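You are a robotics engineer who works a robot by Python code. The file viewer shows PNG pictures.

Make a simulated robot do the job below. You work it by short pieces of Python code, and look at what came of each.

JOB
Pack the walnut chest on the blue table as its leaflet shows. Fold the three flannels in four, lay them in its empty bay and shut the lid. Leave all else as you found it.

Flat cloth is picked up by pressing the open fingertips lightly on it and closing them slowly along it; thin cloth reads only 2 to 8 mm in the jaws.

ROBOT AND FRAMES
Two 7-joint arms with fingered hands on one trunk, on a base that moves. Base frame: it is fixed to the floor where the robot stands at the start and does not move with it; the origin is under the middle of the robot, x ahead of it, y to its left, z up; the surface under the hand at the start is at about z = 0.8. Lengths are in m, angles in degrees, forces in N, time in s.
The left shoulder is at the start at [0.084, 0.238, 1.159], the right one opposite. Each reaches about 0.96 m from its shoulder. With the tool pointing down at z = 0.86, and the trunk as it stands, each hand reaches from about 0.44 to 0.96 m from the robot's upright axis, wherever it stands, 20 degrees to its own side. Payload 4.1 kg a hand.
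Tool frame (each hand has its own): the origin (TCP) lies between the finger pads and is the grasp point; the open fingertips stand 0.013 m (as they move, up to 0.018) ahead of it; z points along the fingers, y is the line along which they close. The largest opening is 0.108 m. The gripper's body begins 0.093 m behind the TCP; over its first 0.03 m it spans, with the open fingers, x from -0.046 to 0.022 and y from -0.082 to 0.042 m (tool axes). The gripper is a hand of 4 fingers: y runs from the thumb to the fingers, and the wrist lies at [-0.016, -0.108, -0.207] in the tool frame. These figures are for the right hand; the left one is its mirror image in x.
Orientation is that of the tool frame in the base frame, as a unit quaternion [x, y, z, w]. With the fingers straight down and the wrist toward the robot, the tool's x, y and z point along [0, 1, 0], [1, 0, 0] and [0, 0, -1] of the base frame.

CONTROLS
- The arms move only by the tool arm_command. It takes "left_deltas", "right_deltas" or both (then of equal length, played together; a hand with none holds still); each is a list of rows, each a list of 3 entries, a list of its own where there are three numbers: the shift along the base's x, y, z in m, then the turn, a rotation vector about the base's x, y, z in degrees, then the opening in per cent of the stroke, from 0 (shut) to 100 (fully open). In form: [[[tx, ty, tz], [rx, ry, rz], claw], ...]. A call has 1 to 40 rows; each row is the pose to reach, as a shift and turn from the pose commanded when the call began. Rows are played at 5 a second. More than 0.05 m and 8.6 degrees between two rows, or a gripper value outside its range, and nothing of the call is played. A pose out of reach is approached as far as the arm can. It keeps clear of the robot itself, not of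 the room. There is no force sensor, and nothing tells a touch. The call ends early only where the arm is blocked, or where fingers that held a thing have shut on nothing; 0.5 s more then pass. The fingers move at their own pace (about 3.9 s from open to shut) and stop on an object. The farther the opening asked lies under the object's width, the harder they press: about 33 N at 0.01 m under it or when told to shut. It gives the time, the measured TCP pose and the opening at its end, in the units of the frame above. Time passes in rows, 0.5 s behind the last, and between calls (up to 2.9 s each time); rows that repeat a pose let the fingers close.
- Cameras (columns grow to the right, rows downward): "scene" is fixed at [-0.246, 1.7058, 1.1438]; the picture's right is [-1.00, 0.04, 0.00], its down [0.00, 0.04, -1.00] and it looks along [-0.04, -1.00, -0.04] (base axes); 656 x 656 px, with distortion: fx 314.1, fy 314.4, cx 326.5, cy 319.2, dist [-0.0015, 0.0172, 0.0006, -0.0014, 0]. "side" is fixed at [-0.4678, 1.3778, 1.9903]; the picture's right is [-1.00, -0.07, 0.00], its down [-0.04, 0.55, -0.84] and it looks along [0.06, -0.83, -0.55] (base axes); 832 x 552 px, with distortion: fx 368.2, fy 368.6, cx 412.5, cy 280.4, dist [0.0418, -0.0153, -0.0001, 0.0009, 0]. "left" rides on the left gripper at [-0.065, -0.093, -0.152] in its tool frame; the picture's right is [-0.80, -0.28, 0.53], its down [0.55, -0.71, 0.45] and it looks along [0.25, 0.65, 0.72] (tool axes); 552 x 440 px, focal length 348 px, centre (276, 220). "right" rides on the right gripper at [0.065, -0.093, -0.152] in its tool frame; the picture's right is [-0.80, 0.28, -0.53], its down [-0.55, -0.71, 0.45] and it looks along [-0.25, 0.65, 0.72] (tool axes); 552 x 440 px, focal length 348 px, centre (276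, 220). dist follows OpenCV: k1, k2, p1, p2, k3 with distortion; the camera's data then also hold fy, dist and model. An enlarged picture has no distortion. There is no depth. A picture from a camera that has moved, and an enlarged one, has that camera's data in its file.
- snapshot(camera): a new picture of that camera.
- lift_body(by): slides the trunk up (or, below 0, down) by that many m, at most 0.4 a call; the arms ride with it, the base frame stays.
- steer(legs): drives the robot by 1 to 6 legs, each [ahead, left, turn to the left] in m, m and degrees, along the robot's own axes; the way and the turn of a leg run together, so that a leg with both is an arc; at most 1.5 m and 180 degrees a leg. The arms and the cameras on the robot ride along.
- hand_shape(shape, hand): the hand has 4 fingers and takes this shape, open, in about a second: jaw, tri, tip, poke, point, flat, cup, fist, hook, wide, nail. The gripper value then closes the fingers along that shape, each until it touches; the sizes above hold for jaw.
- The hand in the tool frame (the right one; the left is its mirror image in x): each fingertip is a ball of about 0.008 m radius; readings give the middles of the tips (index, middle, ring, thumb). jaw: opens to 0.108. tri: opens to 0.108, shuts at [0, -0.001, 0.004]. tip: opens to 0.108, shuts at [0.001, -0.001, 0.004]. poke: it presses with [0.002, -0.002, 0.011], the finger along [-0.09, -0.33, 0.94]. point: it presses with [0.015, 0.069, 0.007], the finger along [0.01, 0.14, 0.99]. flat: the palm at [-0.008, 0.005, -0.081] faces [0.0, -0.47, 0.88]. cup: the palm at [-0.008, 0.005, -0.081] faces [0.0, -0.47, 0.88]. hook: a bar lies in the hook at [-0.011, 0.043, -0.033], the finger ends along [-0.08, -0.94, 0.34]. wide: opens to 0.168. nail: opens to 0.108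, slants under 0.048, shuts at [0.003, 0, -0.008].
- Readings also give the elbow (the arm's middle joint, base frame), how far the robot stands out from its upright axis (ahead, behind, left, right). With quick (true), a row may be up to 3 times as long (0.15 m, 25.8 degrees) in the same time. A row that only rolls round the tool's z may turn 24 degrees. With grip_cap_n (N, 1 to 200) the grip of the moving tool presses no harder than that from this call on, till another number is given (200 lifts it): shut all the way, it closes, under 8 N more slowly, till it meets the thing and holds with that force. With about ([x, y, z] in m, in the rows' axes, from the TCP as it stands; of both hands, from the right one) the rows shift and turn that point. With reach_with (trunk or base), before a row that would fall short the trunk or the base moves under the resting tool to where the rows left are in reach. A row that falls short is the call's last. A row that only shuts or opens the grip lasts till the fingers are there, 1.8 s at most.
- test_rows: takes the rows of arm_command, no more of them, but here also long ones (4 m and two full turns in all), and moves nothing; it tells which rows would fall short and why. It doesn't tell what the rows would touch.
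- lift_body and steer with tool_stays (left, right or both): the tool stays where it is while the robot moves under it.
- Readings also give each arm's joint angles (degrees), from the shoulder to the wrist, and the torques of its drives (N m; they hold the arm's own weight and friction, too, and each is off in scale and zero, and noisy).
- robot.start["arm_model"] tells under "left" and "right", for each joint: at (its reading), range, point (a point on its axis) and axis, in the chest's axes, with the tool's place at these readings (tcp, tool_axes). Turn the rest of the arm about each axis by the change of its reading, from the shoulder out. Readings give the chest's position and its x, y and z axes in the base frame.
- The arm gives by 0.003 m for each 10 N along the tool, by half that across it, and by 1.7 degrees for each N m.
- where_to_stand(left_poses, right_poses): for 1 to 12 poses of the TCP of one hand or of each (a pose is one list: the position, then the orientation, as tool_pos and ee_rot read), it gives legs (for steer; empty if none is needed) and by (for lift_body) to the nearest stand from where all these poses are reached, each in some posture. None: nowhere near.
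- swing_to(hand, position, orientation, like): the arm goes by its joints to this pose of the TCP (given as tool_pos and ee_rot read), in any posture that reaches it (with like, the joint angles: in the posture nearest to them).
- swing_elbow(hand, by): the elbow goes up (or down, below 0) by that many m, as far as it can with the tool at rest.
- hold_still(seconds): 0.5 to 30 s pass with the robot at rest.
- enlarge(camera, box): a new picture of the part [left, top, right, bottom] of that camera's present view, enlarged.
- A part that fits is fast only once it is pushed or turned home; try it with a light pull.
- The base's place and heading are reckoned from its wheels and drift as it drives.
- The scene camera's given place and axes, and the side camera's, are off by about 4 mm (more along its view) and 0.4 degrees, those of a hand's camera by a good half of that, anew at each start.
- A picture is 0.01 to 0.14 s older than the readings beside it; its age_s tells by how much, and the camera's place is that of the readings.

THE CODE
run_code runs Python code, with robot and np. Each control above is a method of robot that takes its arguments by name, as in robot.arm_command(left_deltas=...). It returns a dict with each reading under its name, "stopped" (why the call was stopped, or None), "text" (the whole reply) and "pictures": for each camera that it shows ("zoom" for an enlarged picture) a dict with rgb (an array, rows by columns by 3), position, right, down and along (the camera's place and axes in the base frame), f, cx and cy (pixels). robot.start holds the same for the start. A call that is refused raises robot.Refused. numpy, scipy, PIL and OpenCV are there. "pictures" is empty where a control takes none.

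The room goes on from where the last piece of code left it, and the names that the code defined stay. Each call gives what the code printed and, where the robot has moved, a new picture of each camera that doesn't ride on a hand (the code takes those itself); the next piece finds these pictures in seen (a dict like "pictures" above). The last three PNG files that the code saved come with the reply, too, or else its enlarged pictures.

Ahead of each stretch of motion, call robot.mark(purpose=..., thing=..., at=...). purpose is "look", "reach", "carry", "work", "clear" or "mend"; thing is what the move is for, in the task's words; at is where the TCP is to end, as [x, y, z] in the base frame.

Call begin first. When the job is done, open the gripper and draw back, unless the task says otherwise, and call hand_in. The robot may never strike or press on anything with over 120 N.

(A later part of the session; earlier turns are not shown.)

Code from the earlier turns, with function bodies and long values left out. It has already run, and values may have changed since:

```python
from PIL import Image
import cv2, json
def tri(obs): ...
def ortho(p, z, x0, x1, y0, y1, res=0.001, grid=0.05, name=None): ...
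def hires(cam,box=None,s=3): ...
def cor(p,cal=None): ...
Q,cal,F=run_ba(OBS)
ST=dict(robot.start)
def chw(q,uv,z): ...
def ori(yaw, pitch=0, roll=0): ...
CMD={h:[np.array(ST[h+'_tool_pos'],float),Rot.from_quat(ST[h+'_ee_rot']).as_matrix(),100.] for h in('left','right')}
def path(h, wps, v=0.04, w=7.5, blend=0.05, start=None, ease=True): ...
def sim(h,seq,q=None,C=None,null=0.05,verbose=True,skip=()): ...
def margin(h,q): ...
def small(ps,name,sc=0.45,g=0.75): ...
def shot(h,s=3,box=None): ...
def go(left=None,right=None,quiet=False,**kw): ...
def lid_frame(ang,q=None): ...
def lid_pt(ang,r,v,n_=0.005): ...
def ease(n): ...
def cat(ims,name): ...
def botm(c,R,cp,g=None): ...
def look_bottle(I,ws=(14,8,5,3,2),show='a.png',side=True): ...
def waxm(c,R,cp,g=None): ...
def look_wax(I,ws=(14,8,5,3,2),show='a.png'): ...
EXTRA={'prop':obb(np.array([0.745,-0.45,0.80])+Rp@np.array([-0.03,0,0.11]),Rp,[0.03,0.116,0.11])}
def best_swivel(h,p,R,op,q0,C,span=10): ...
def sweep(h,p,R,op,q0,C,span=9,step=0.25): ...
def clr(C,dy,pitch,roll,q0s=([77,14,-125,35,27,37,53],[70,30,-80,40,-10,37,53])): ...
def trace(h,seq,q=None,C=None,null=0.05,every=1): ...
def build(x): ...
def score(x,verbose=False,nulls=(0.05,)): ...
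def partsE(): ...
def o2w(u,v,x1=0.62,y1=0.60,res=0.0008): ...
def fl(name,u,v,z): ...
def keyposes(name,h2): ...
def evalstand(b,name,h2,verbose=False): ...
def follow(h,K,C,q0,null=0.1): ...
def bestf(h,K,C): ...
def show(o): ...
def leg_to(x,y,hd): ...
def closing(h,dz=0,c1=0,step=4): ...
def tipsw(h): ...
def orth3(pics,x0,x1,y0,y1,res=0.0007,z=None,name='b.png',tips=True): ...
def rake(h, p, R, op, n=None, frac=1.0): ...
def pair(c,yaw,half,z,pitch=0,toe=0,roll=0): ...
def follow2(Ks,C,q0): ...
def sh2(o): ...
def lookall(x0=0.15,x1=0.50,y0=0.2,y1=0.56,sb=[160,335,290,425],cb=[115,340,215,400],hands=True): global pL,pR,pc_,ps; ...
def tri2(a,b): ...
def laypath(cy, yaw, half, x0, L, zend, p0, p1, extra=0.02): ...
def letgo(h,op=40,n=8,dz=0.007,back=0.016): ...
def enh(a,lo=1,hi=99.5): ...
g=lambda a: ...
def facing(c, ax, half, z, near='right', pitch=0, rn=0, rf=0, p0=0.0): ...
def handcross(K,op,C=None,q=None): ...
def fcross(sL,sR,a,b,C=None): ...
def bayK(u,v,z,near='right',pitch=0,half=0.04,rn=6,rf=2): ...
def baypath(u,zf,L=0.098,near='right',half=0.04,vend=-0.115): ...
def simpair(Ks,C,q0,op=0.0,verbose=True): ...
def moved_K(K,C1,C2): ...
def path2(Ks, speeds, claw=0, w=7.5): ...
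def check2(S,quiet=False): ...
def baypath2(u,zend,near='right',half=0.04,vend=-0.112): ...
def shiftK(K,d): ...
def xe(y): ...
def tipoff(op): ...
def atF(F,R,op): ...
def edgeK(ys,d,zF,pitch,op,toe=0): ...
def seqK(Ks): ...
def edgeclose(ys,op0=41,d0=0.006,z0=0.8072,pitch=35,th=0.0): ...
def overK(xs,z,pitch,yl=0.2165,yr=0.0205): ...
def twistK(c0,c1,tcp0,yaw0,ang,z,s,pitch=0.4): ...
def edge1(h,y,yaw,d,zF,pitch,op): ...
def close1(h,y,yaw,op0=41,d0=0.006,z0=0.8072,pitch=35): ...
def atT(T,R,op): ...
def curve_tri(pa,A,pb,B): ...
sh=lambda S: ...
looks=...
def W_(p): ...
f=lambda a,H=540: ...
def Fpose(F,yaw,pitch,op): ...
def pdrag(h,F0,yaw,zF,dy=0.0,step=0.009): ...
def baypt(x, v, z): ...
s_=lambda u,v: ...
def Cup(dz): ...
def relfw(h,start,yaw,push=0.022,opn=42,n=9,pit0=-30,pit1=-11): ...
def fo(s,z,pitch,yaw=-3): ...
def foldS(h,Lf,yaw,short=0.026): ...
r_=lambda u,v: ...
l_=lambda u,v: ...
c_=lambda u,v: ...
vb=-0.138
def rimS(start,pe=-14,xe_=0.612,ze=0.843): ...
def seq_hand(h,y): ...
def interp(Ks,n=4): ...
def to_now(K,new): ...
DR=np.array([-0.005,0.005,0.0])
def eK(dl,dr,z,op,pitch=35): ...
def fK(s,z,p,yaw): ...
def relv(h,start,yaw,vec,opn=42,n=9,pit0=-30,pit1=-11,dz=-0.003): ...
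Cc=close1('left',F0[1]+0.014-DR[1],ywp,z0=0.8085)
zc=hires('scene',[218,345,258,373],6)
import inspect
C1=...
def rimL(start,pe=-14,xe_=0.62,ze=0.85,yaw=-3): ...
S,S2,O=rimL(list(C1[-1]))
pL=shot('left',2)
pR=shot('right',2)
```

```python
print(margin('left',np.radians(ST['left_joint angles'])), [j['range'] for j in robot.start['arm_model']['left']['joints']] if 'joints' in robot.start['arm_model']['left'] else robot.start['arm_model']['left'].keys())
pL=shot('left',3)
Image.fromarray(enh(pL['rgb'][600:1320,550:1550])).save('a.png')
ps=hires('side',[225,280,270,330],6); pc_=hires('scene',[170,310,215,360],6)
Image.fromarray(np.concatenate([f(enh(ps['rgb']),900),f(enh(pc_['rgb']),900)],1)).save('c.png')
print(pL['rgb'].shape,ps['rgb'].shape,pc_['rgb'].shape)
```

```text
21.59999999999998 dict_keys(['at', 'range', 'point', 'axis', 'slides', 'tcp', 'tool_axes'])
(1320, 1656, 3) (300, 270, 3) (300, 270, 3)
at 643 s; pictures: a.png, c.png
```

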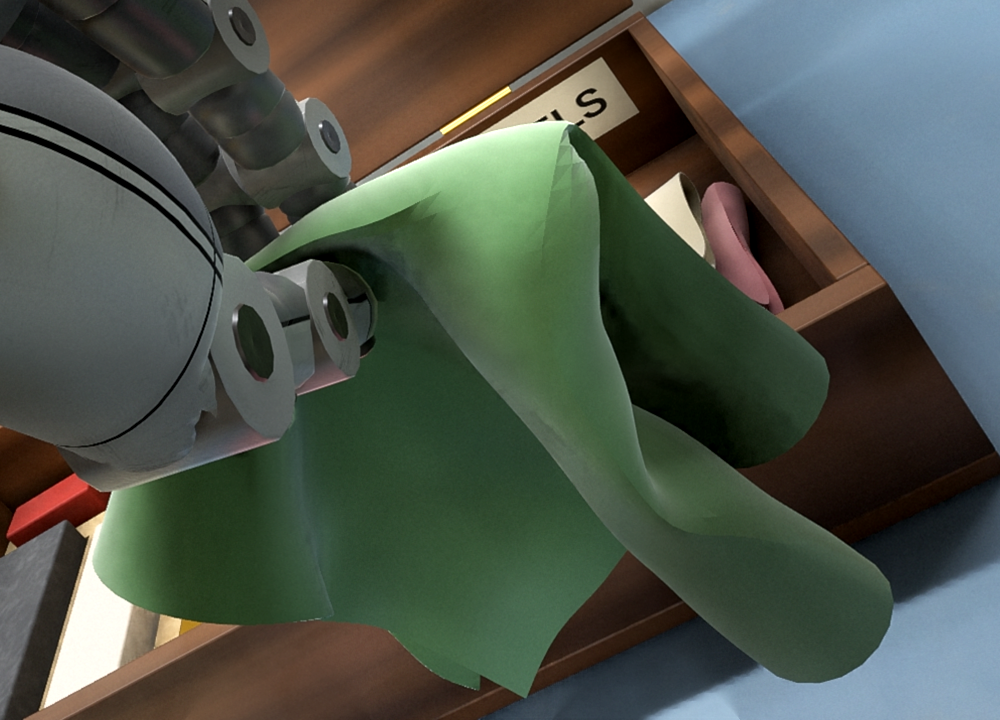

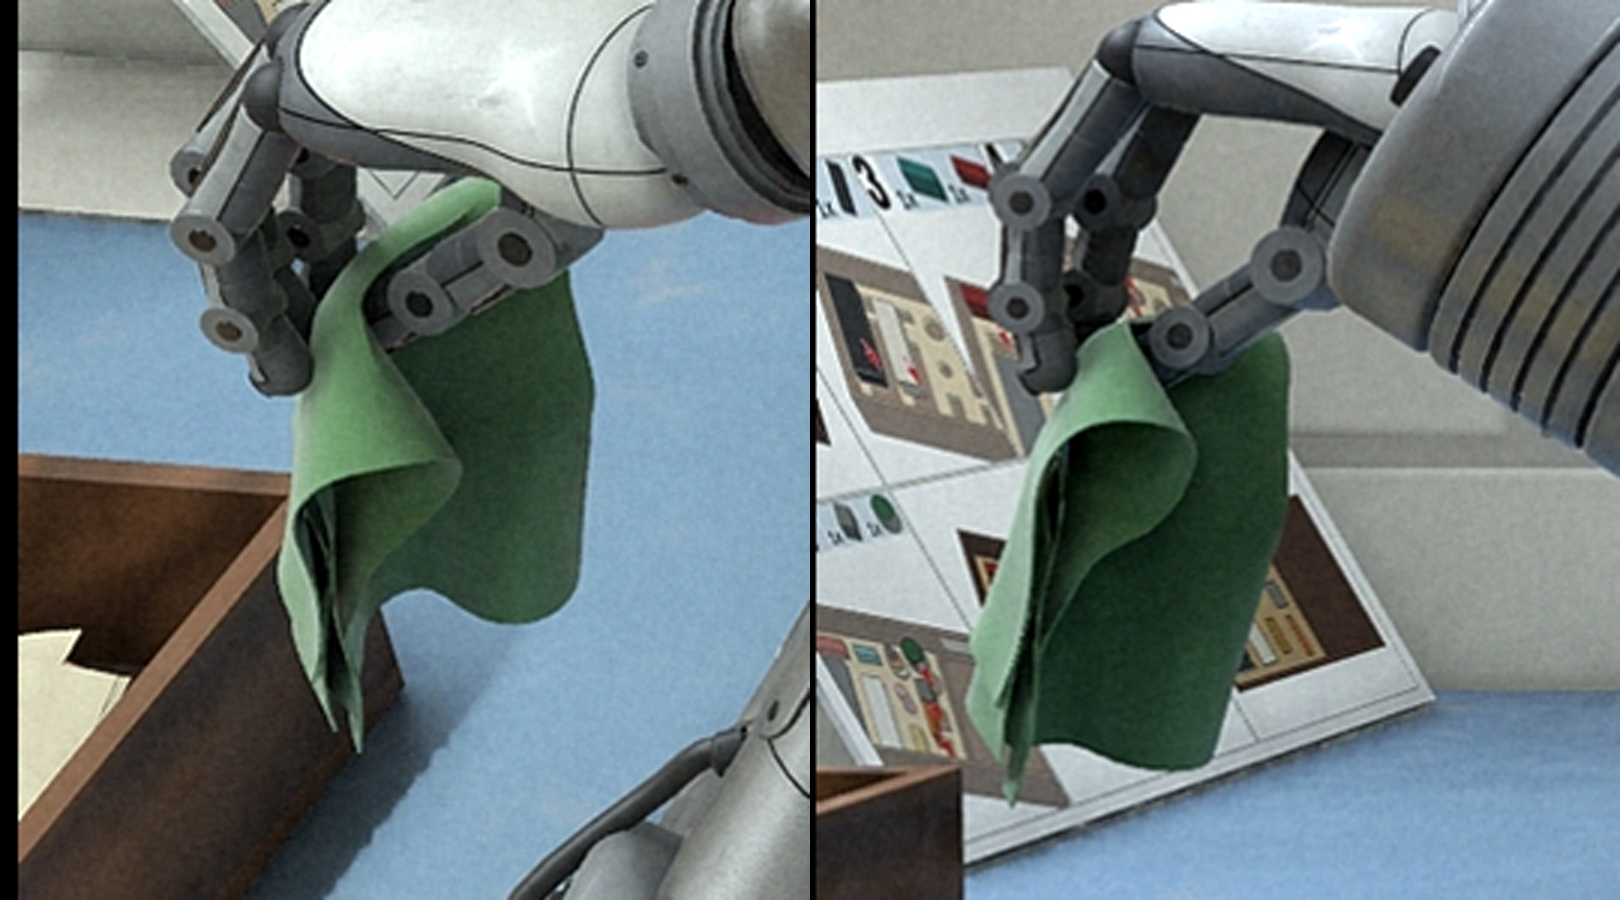

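```python
def T3(l=None,s=None,c=None):
    o=[]
    if l: o.append((cor(pL),l[0]+550,l[1]+600))
    if s: o.append((W_(ps),s[0]/3,s[1]/3))
    if c: o.append((W_(pc_),(c[0]-810)/3,c[1]/3))
    P,r=tri(o); return P.round(3),r
print('low corner',T3((527,697),(360,750),(1013,805)))
print('loop bottom',T3((830,680),(540,620),(1195,768)))
print('loop bottom near',T3((850,665),(570,600),(1213,758)))
print('left crease',T3((330,617),(460,465),(1195,445)))
print('left crease top',T3((100,570),(330,480),(1090,425)))
print('peak',T3((570,125),(490,185),None))
print('mid',T3((655,500),(592,385),(1285,480)))
print(CMD['left'][0])
```

```text
low corner (array([0.404, 0.104, 0.882]), [0.0009, 0.0003, 0.0006])
loop bottom (array([0.378, 0.045, 0.882]), [0.0023, 0.0039, 0.0027])
loop bottom near (array([0.375, 0.039, 0.885]), [0.0012, 0.0024, 0.0018])
left crease (array([0.354, 0.098, 0.977]), [0.0063, 0.0038, 0.0071])
left crease top (array([0.37 , 0.132, 0.991]), [0.003, 0.0017, 0.0014])
peak (array([0.375, 0.023, 1.007]), [0.0011, 0.0011])
mid (array([0.349, 0.045, 0.964]), [0.0022, 0.0043, 0.0041])
[0.385      0.07501142 1.005     ]
at 643 s; pictures: none, as the robot has not moved
```

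```python
S,S2,O=rimL(list(CMD['left']))
print(check2({'left':S,'right':[tuple(CMD['right'])]*len(S)}))
go(left=S)
pL=shot('left',2); small([pL],'a.png',0.9)
looks([180,295,250,350],[135,320,205,380])
```

```text
left 17 rows ikerr 0.0 q [ 49.  28. -54.  69.  41. -72.  55.] elbow [0.27 0.3  1.16] {'front': (0.019, 'fm', 9)}
right 17 rows ikerr 0.0 q [ 16.  64. -45. 115.  36. -38.  28.] elbow [-0.13 -0.55  1.19] {}
cross 0.336 ('cam', 'cam', 0) margins 22 29 every row is in reach
True
left t 647.5 pos [0.5697 0.0668 0.8885] err mm [-0.3  0.8  0.5] deg [ 0.19 -0.27  0.1 ] open 0.0036 q [ 48.  27. -51.  71.  38. -74.  55.] elb [0.265, 0.304, 1.147] trunk 1.359
at 648 s; pictures: scene, side, a.png, c.png
```

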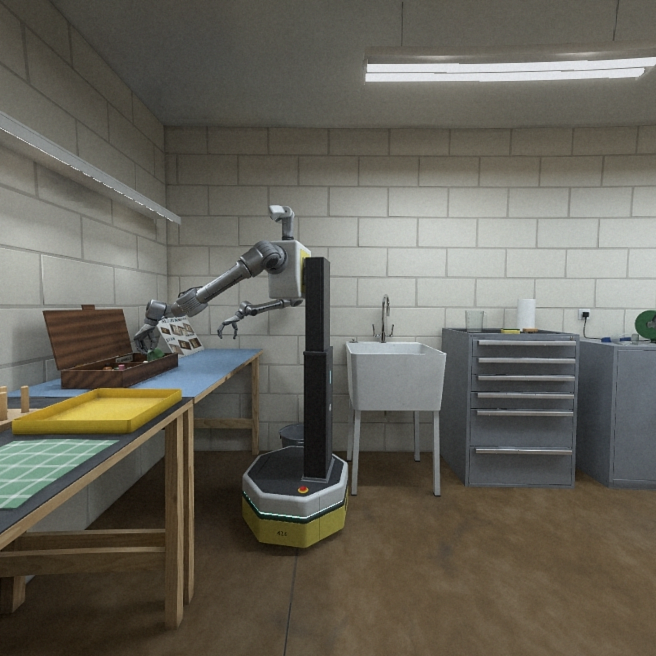

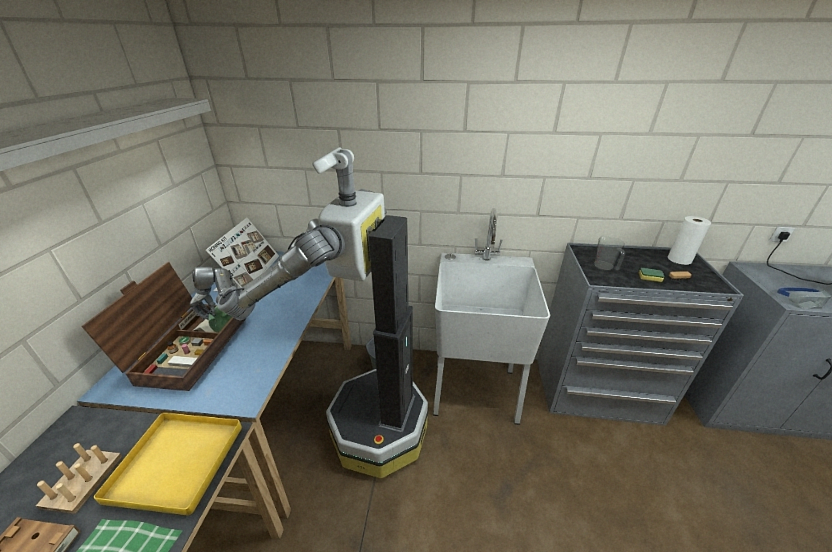

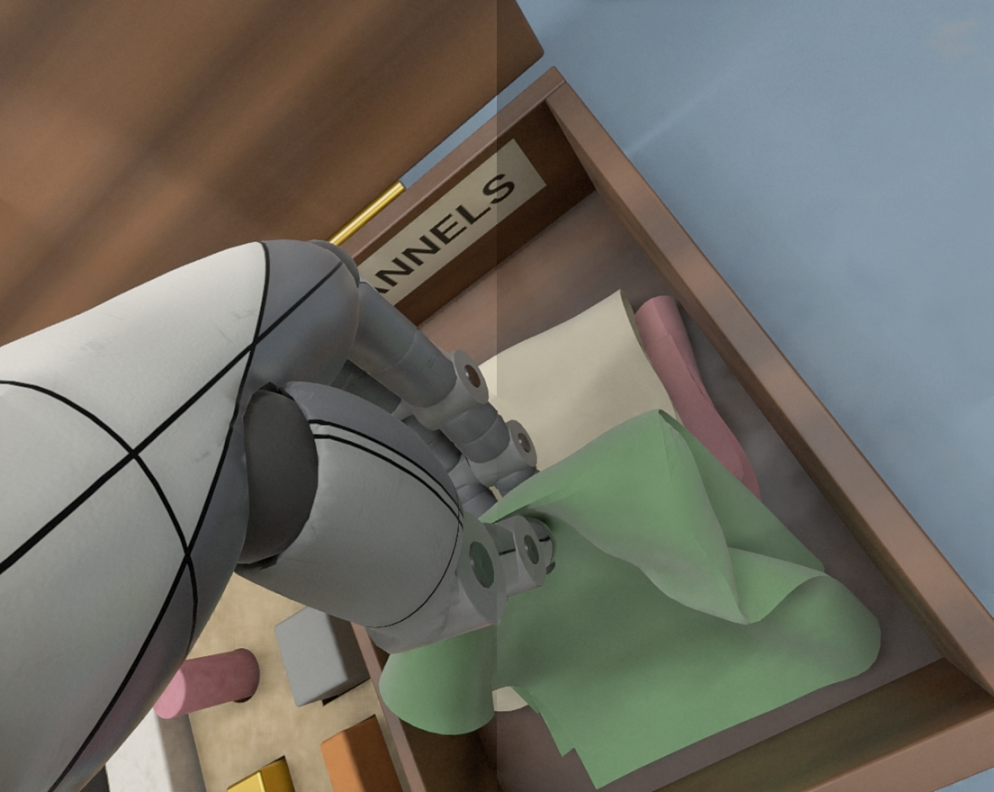

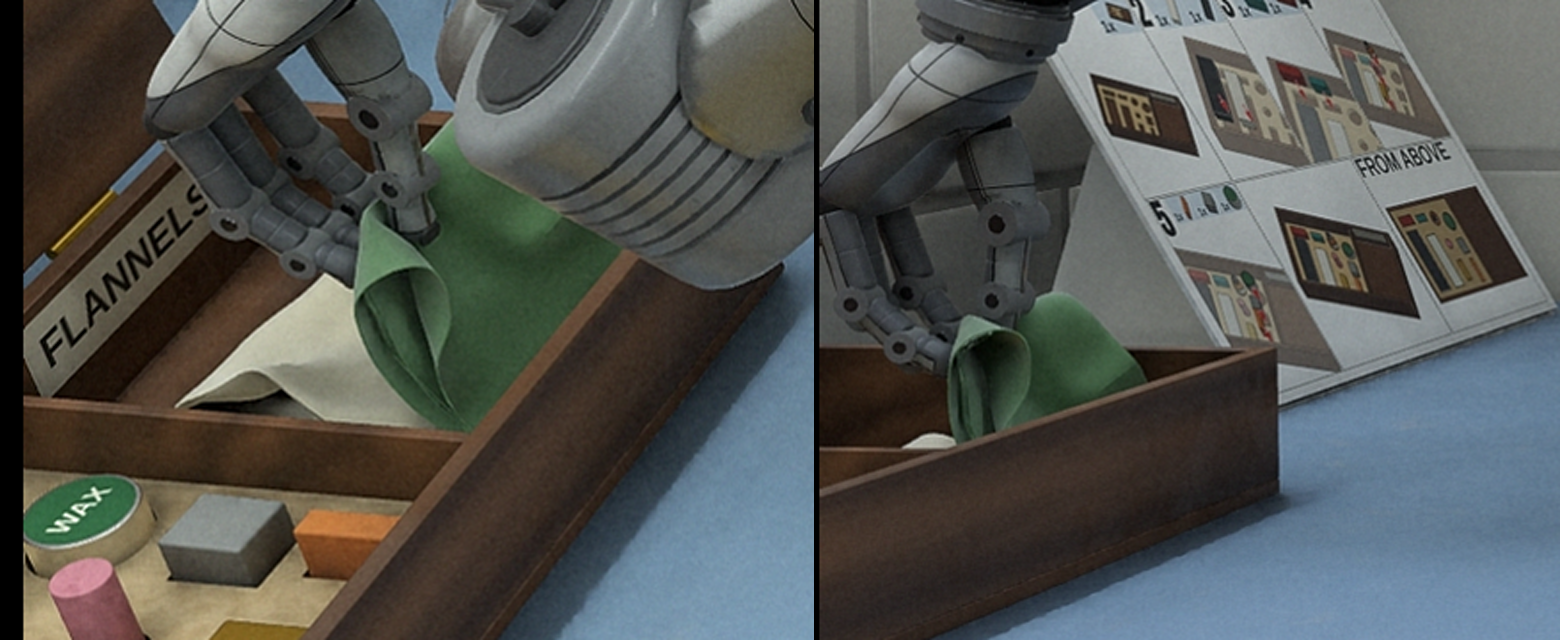

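```python
pL=shot('left',3)
im=ortho(cor(pL),0.822,0.45,0.74,-0.05,0.19,res=0.0003,grid=0.02)
Image.fromarray(im).save('a.png')
for v in (-0.220,-0.056):
    print([baypt(x,v,0).round(3)[:2] for x in (0.49,0.6,0.7)])
for u in (-0.110,0.110): print([ (chw(Q,np.array([u,v]),0)[0][:2]+DR[:2]).round(3) for v in (-0.22,-0.138,-0.056)])
```

```text
[array([ 0.49 , -0.012]), array([ 0.6  , -0.018]), array([ 0.7  , -0.022])]
[array([0.49 , 0.152]), array([0.6  , 0.147]), array([0.7  , 0.142])]
[array([ 0.48 , -0.012]), array([0.484, 0.07 ]), array([0.488, 0.152])]
[array([ 0.7  , -0.022]), array([0.704, 0.06 ]), array([0.708, 0.141])]
at 648 s; pictures: a.png
```

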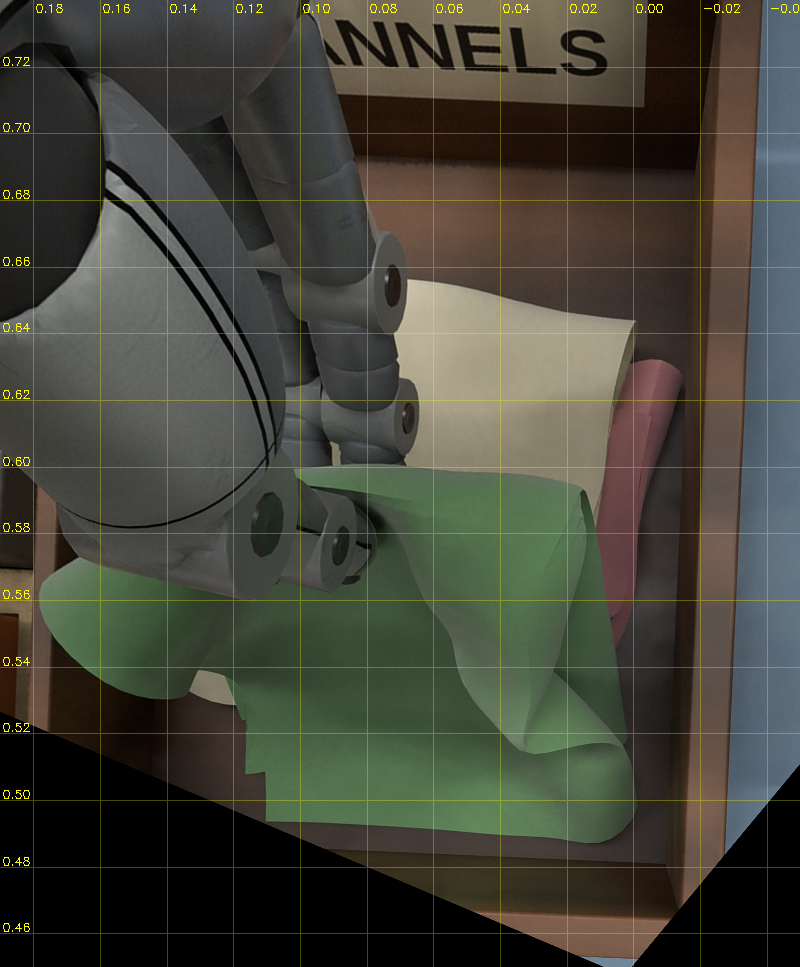

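```python
S,S2,O=rimL([baypt(0.385,vb,1.005),ori(-3,33),0],ze=0.847)
S2=path('left',[(baypt(0.603,vb,0.868),ori(-3,-16),0,0.012),(baypt(0.62,vb,0.847),ori(-3,-14),0,0.01)])
O=relfw('left',S2[-1],-3,push=0.002,opn=30,pit0=-14,pit1=0,n=7)
sim('left',sh(S2+O))
print([ (s[0].round(3),round(s[2])) for s in O])
go(left=S2)
pL=shot('left',2); small([pL],'a.png',0.9)
looks([180,295,250,350],[135,320,205,380])
```

```text
left 15 rows ikerr 0.0 q [ 48.  21. -57.  52.  22. -49.  61.] elbow [0.26 0.26 1.13] {'back': (0.011, 'fm', 14), 'lid': (0.02, 'fm', 14), 'table': (0.031, 'fi', 9)}
[(array([0.622, 0.063, 0.846]), 7), (array([0.625, 0.063, 0.846]), 12), (array([0.627, 0.063, 0.846]), 16), (array([0.63 , 0.063, 0.845]), 20), (array([0.633, 0.063, 0.846]), 24), (array([0.635, 0.063, 0.846]), 29), (array([0.638, 0.063, 0.846]), 30)]
left t 649.6 pos [0.6198 0.0647 0.8473] err mm [-0.2  1.1  0.3] deg [ 0.04  0.22 -0.03] open 0.0036 q [ 52.  20. -54.  50.  38. -60.  49.] elb [0.273, 0.251, 1.153] trunk 1.359
at 650 s; pictures: scene, side, a.png, c.png
```

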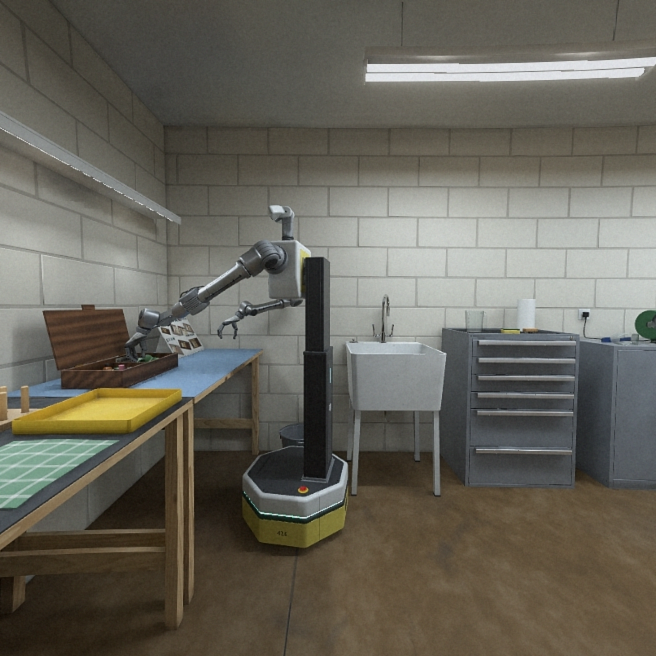

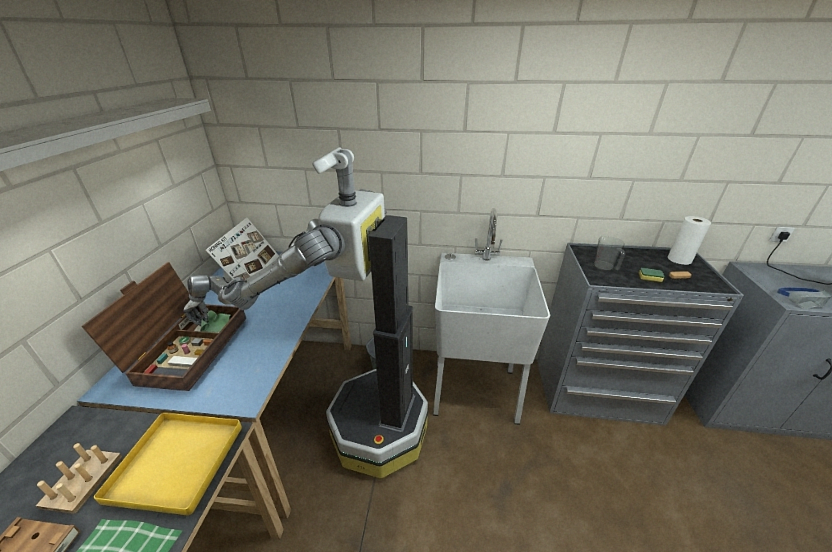

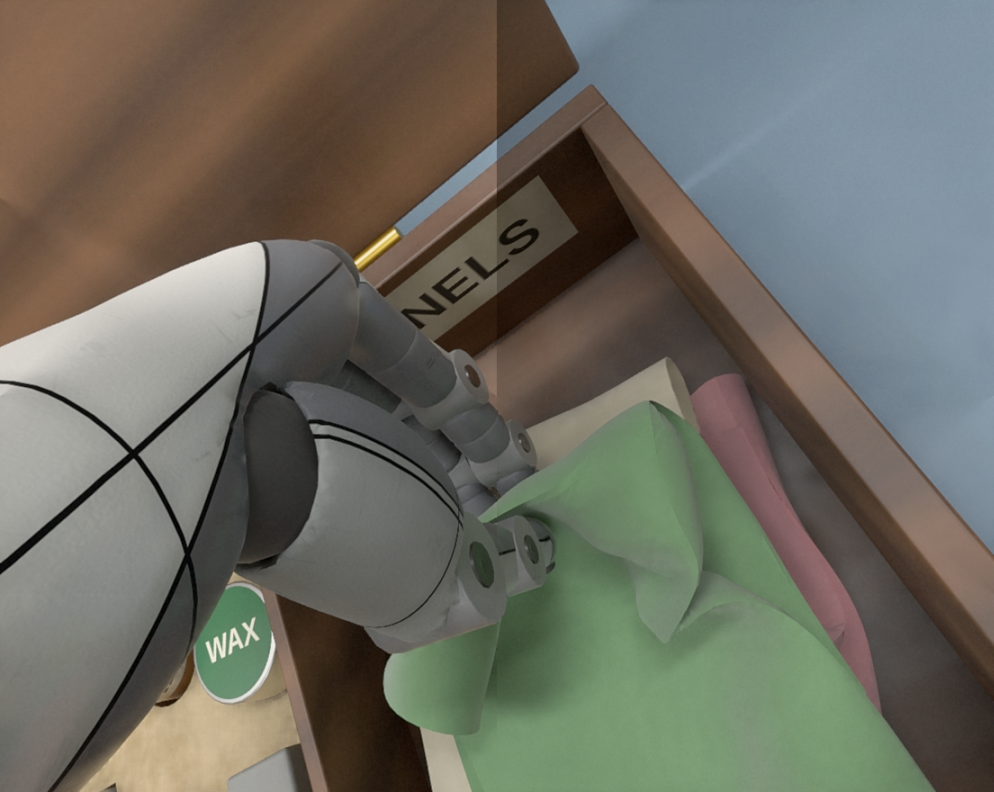

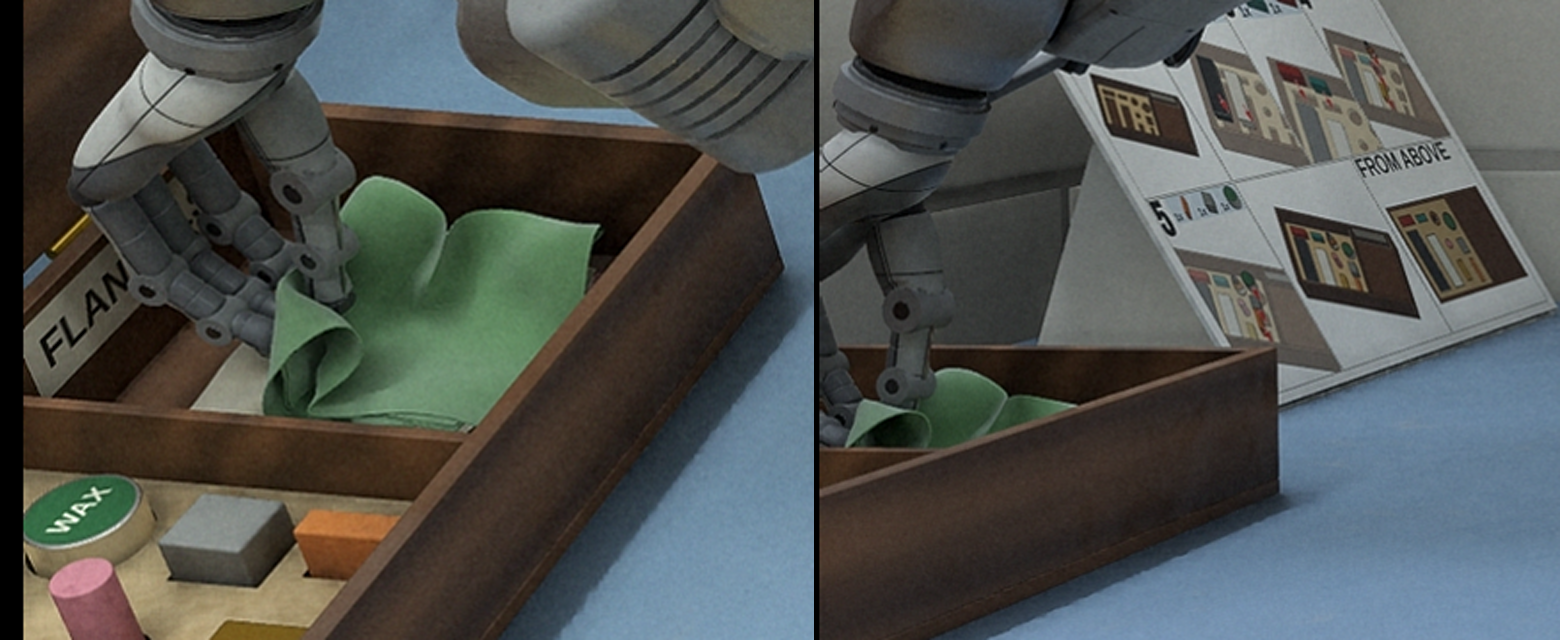

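```python
pe=O[-1][0]
U=path('left',[(pe+[-0.002,0,0.04],ori(-3,0),32,0.018),(np.array([0.62,0.085,0.965]),ori(-3,4),42,0.028)],start=list(O[-1]))
sim('left',sh(O+U))
robot.mark(purpose='clear',thing='green flannel',at=[0.62,0.085,0.965])
go(left=O+U)
pL=shot('left',2); small([pL],'a.png',0.9)
looks([180,295,250,350],[135,320,205,380])
```

```text
left 15 rows ikerr 0.0 q [ 46.  33. -51.  80.  20. -66.  63.] elbow [0.26 0.34 1.15] {'back': (0.011, 'fm', 6), 'lid': (0.02, 'fm', 6), 'table': (0.031, 'fi', 1)}
left t 653.0 pos [0.6197 0.0868 0.9657] err mm [-0.3  1.8  0.7] deg [-0.07 -0.21  0.16] open 0.0447 q [ 45.  34. -51.  83.  19. -68.  64.] elb [0.256, 0.354, 1.151] trunk 1.358
at 653 s; pictures: scene, side, a.png, c.png
```

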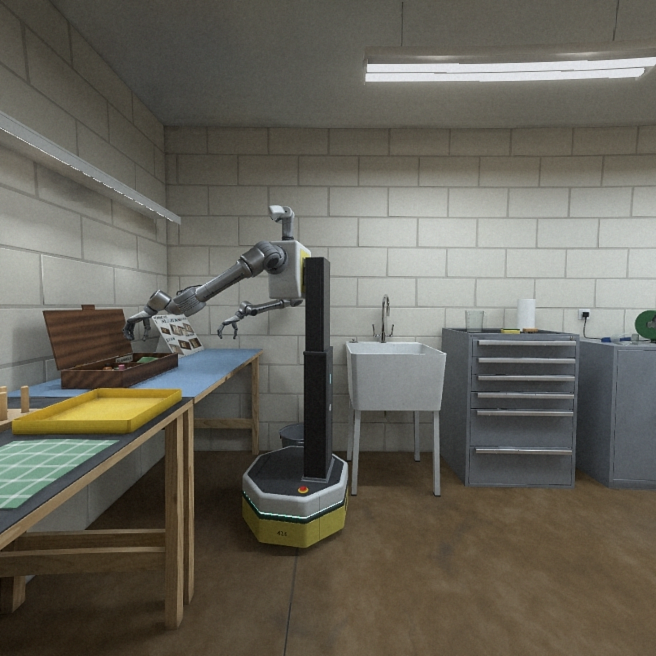

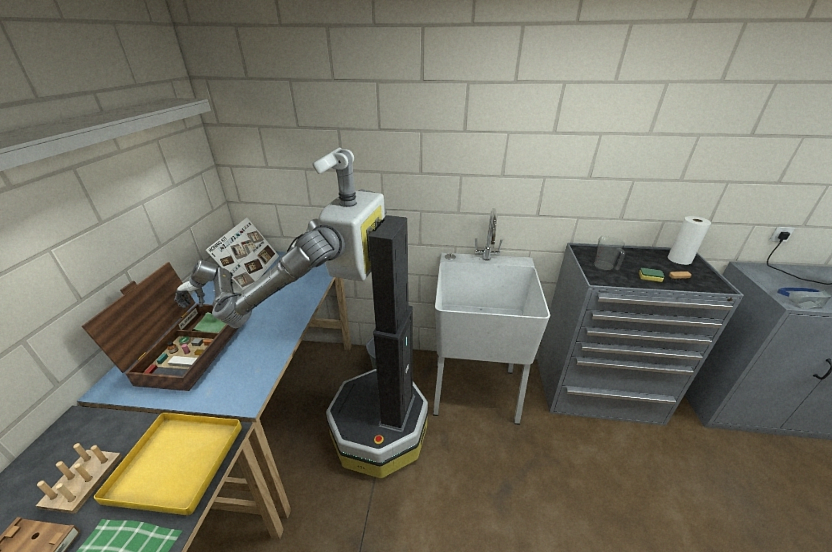

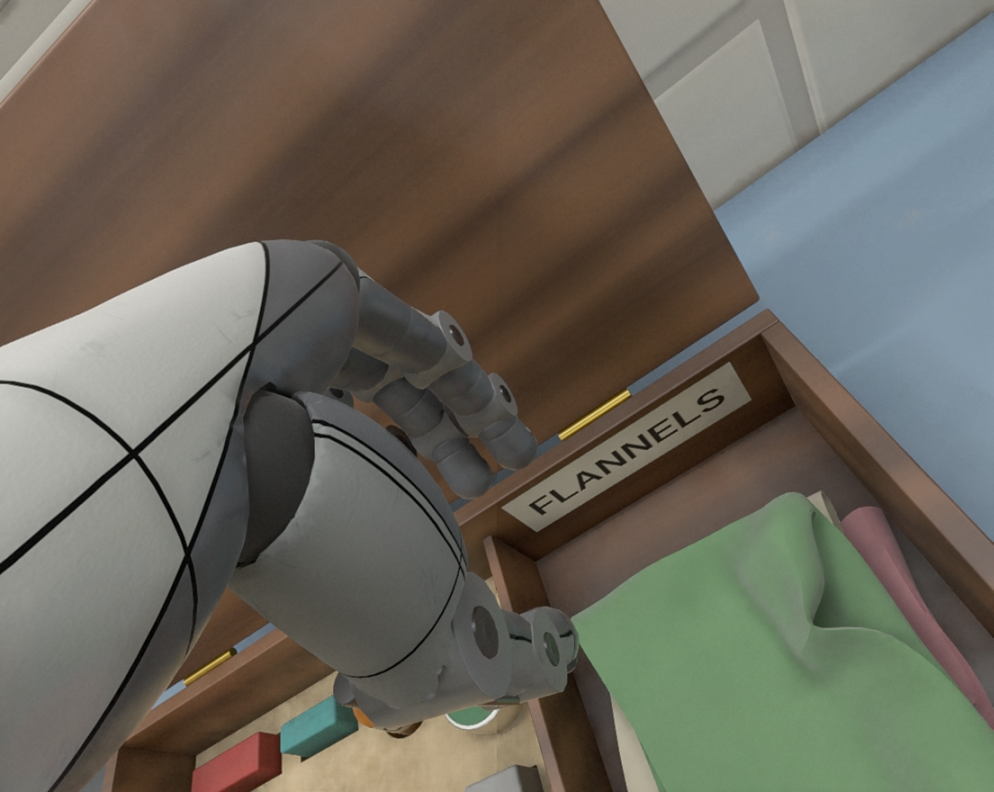

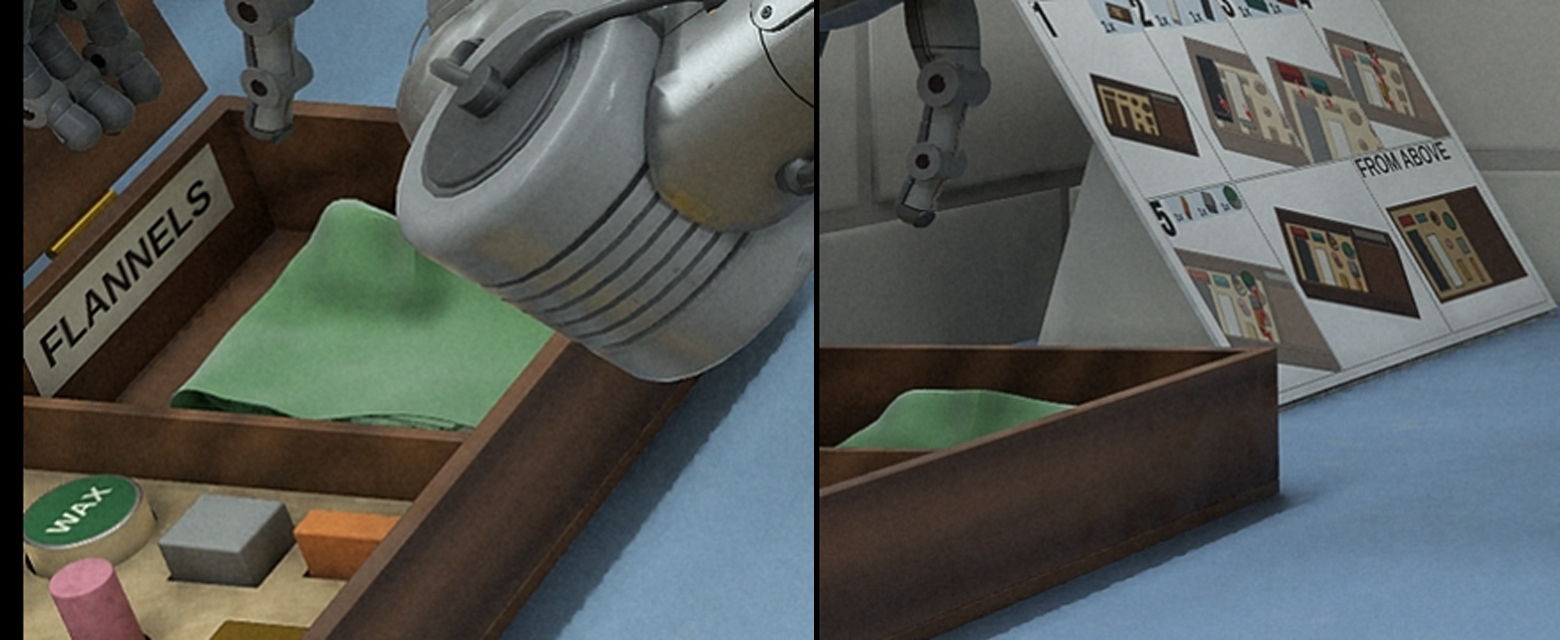

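```python
pL=shot('left',3)
Image.fromarray(enh(pL['rgb'][650:1320,850:1656])).save('a.png')
ps=hires('side',[70,250,200,400],6); pc_=hires('scene',[35,295,135,395],6)
Image.fromarray(np.concatenate([ps['rgb'],f(pc_['rgb'],900)],1)).save('c.png')
print(ps['rgb'].shape,pc_['rgb'].shape)
```

```text
(900, 780, 3) (600, 600, 3)
at 653 s; pictures: a.png, c.png
```

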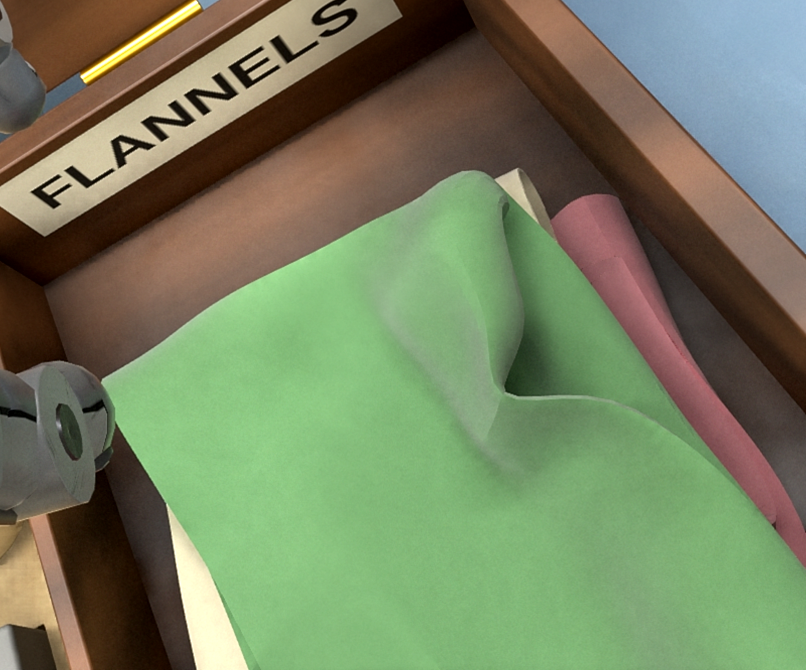

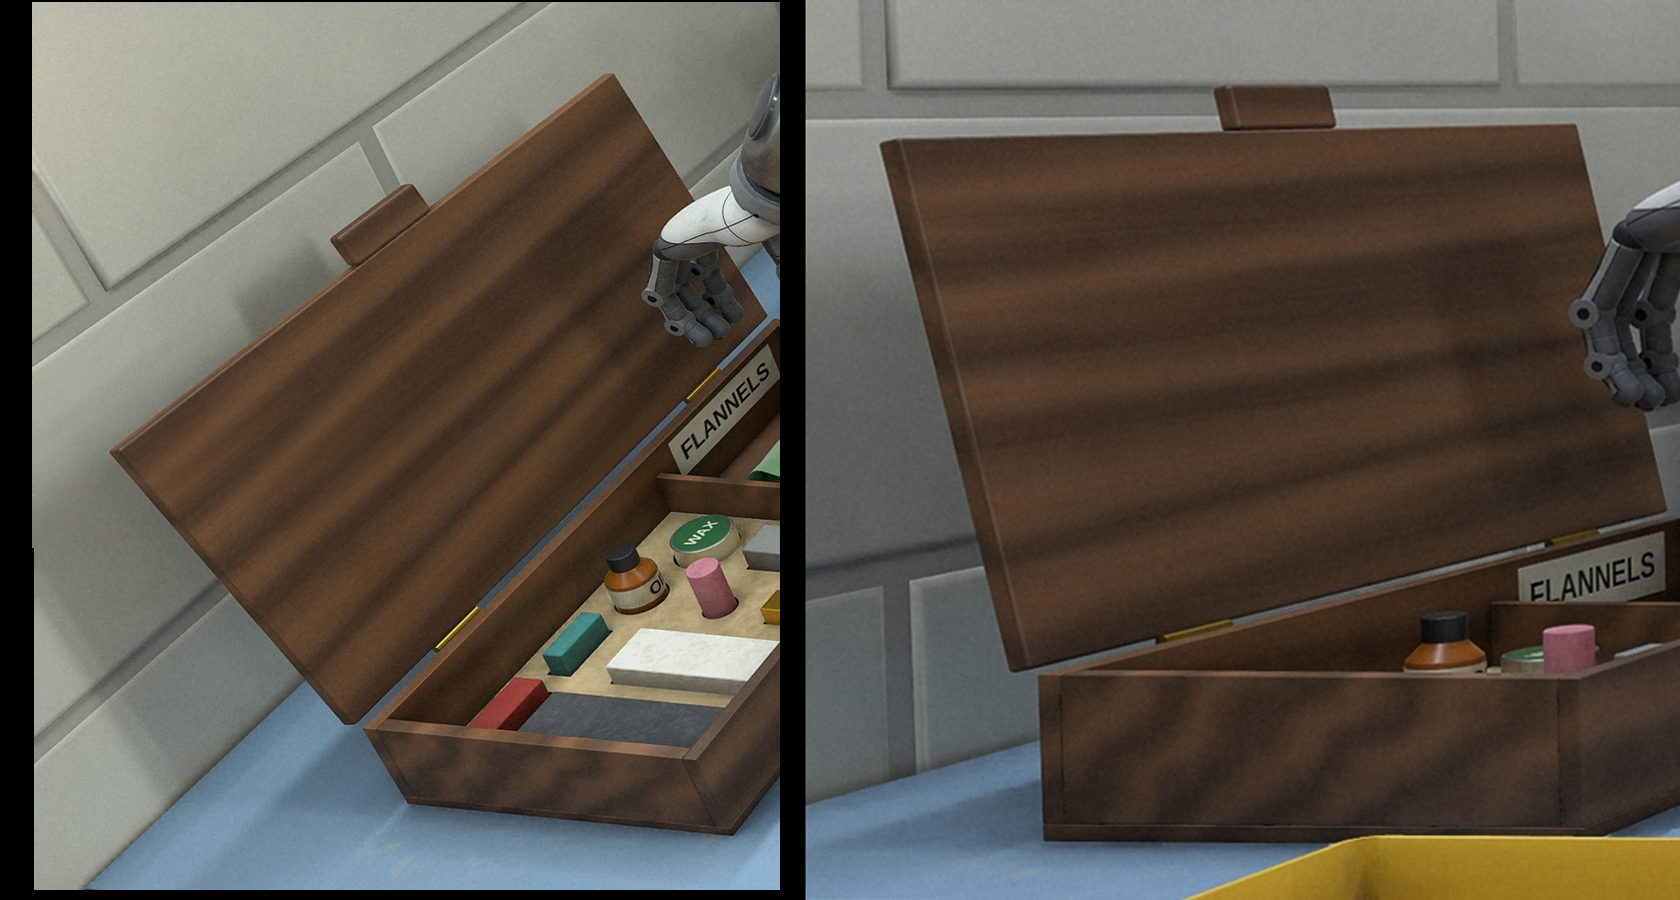

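```python
def T2(s,c):
    P,r=tri([(cor(ps),s[0],s[1]),(cor(pc_),(c[0]-780)/1.5,c[1]/1.5)]); 
    H,d,n,vv=lid_frame(102.9); D=P-H
    return P.round(4),r,'r n v',np.round([D@d,D@n,D@vv],4)
print('tab TL',T2((343,243),(1230,85)))
print('tab TR',T2((414,187),(1330,86)))
print('tab BL',T2((358,264),(1240,130)))
print('tab BR',T2((429,208),(1335,127)))
print('tab TL out',T2((331,238),(1215,87)))
print('lid TL',T2((121,457),(899,140)))
print('lid TL out',T2((110,452),(880,144)))
print('lid TR',T2((614,75),(1577,125)))
print('lid BL',T2((356,724),(1029,669)))
print('lid BL out',T2((345,724),(1012,671)))
print('lid BR',T2((766,316),(1666,512)))
print('hinge L',T2((437,650),(1158,639)),T2((478,610),(1231,623)))
A=cv2.resize(enh(ps['rgb'][160:290,310:450]),None,fx=6,fy=6,interpolation=cv2.INTER_CUBIC)
B=cv2.resize(enh(pc_['rgb'][35:115,270:390]),None,fx=7,fy=7,interpolation=cv2.INTER_CUBIC)
Image.fromarray(np.concatenate([f(A,700),f(B,700)],1)).save('c.png')
```

```text
tab TL (array([0.7801, 0.2293, 1.133 ]), [0.0014, 0.0014], 'r n v', array([ 0.2627, -0.0088,  0.0401]))
tab TR (array([0.7785, 0.1598, 1.1328]), [0.0004, 0.0004], 'r n v', array([ 0.2629, -0.007 , -0.0295]))
tab BL (array([0.782 , 0.2229, 1.1108]), [0.0001, 0.0001], 'r n v', array([ 0.2416, -0.0016,  0.0337]))
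tab BR (array([0.7804, 0.1542, 1.1111]), [0.0003, 0.0003], 'r n v', array([ 0.2422,  0.0001, -0.035 ]))
tab TL out (array([0.7927, 0.2231, 1.1322]), [0.0006, 0.0006], 'r n v', array([0.2648, 0.004 , 0.0344]))
lid TL (array([0.7847, 0.4251, 1.1096]), [0.0005, 0.0005], 'r n v', array([ 0.2388, -0.0083,  0.2359]))
lid TL out (array([0.7978, 0.419 , 1.1077]), [0.0004, 0.0004], 'r n v', array([0.2399, 0.0052, 0.2304]))
lid TR (array([ 0.7663, -0.037 ,  1.1092]), [0.0006, 0.0006], 'r n v', array([ 0.2393, -0.0042, -0.2266]))
lid BL (array([0.7407, 0.4209, 0.876 ]), [0.0003, 0.0003], 'r n v', array([0.0013, 0.0013, 0.2295]))
lid BL out (array([0.7486, 0.4207, 0.8752]), [0.0001, 0.0001], 'r n v', array([0.0023, 0.0091, 0.2296]))
lid BR (array([ 0.7197, -0.037 ,  0.876 ]), [0.0001, 0.0001], 'r n v', array([ 0.0016,  0.0025, -0.2289]))
hinge L (array([0.7347, 0.3516, 0.8754]), [0.0011, 0.0011], 'r n v', array([ 0.0001, -0.0012,  0.16  ])) (array([0.7305, 0.3123, 0.8757]), [0.0001, 0.0001], 'r n v', array([-0.0001, -0.0035,  0.1206]))
at 653 s; pictures: c.png
```

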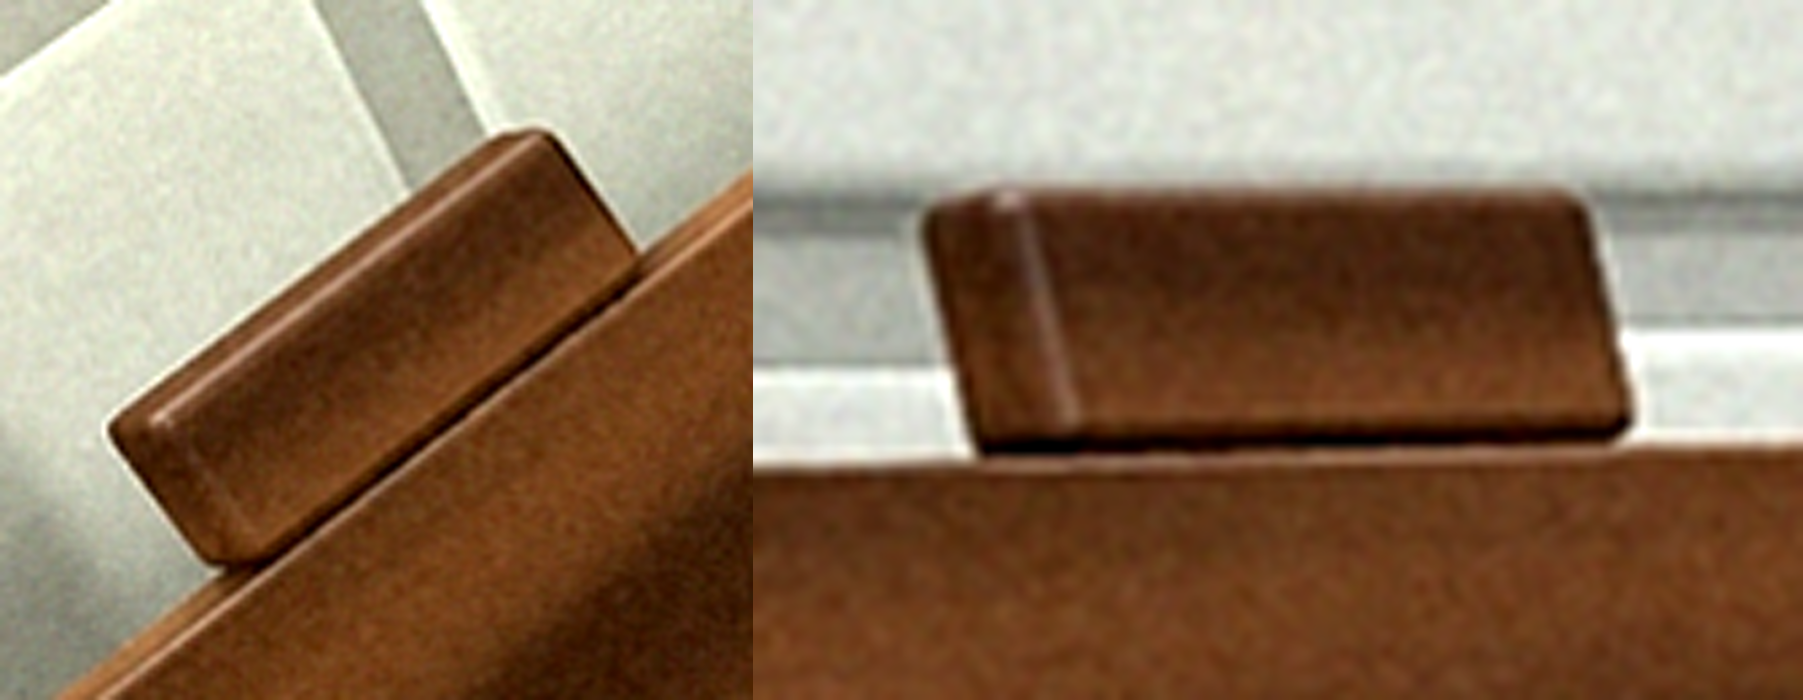

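```python
A0=101.9
def lidpose(ang,pitch,r=0.251,v=-0.004,n_=0.005):
    R=ori(np.degrees(Q['yaw']),pitch); return lid_pt(ang,r,v,n_)-R@np.array([0,0,0.0035])+DR,R
G,RG=lidpose(A0,6)
print(G)
PRE=G+np.array([0.004,0,0.05])
RP=path('left',[(np.array([0.655,0.125,1.08]),ori(-3,6),42,0.035),(np.array([0.715,0.165,1.172]),RG,42,0.035),(PRE,RG,42,0.025)])
DN=path('left',[(G,RG,40,0.012)],start=list(RP[-1]))
ARC=[(*lidpose(A0+(0-A0)*t,6+(60-6)*t,r=0.251),0) for t in ease(32)]
sim('left',sh(RP)); sim('left',sh(RP+DN),skip=('lid',))
qs=sim('left',sh(RP+DN+ARC),skip=('lid',)); print([round(margin('left',q)) for q in qs])
print(check2({'left':RP,'right':[tuple(CMD['right'])]*len(RP)}))
print(np.degrees(qs[-1]).round(), ARC[-1][0], max(np.linalg.norm(a[0]-b[0]) for a,b in zip(ARC[:-1],ARC[1:])))
print(EXTRA.keys())
```

```text
[0.77907954 0.19003349 1.12305556]
left 12 rows ikerr 0.0 q [ 72.  36. -48.  46.  47. -59.  33.] elbow [0.33 0.3  1.32] {'tab': (0.03, 'fm', 9)}
left 19 rows ikerr 0.0 q [ 68.  35. -49.  47.  45. -56.  35.] elbow [0.33 0.3  1.29] {'tab': (0.007, 'fr', 17)}
left 51 rows ikerr 0.0 q [  5.  35. -43.  77. -94. -53. 137.] elbow [0.04 0.44 1.04] {'front': (0.005, 'fm', 50), 'tab': (-0.012, 'fm', 19), 'table': (-0.004, 'wrist', 50)}
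[48, 47, 45, 44, 44, 44, 44, 45, 48, 51, 48, 44, 44, 44, 45, 45, 45, 45, 45, 50, 56, 56, 55, 55, 54, 53, 53, 52, 48, 45, 42, 39, 37, 35, 34, 34, 34, 35, 36, 38, 40, 42, 45, 48, 51, 53, 48, 44, 41, 38, 35]
left 12 rows ikerr 0.0 q [ 71.  38. -48.  49.  47. -60.  34.] elbow [0.33 0.31 1.31] {'tab': (0.029, 'fm', 9)}
right 12 rows ikerr 0.0 q [ 16.  64. -45. 115.  36. -38.  28.] elbow [-0.13 -0.55  1.19] {}
cross 0.364 ('upper', 'upper', 11) margins 43 29 every row is in reach
True
[  5.  35. -43.  77. -94. -53. 137.] [0.4691297  0.20508411 0.88175   ] 0.017552317510470847
dict_keys(['prop', 'sink'])
at 653 s; pictures: scene, side
```

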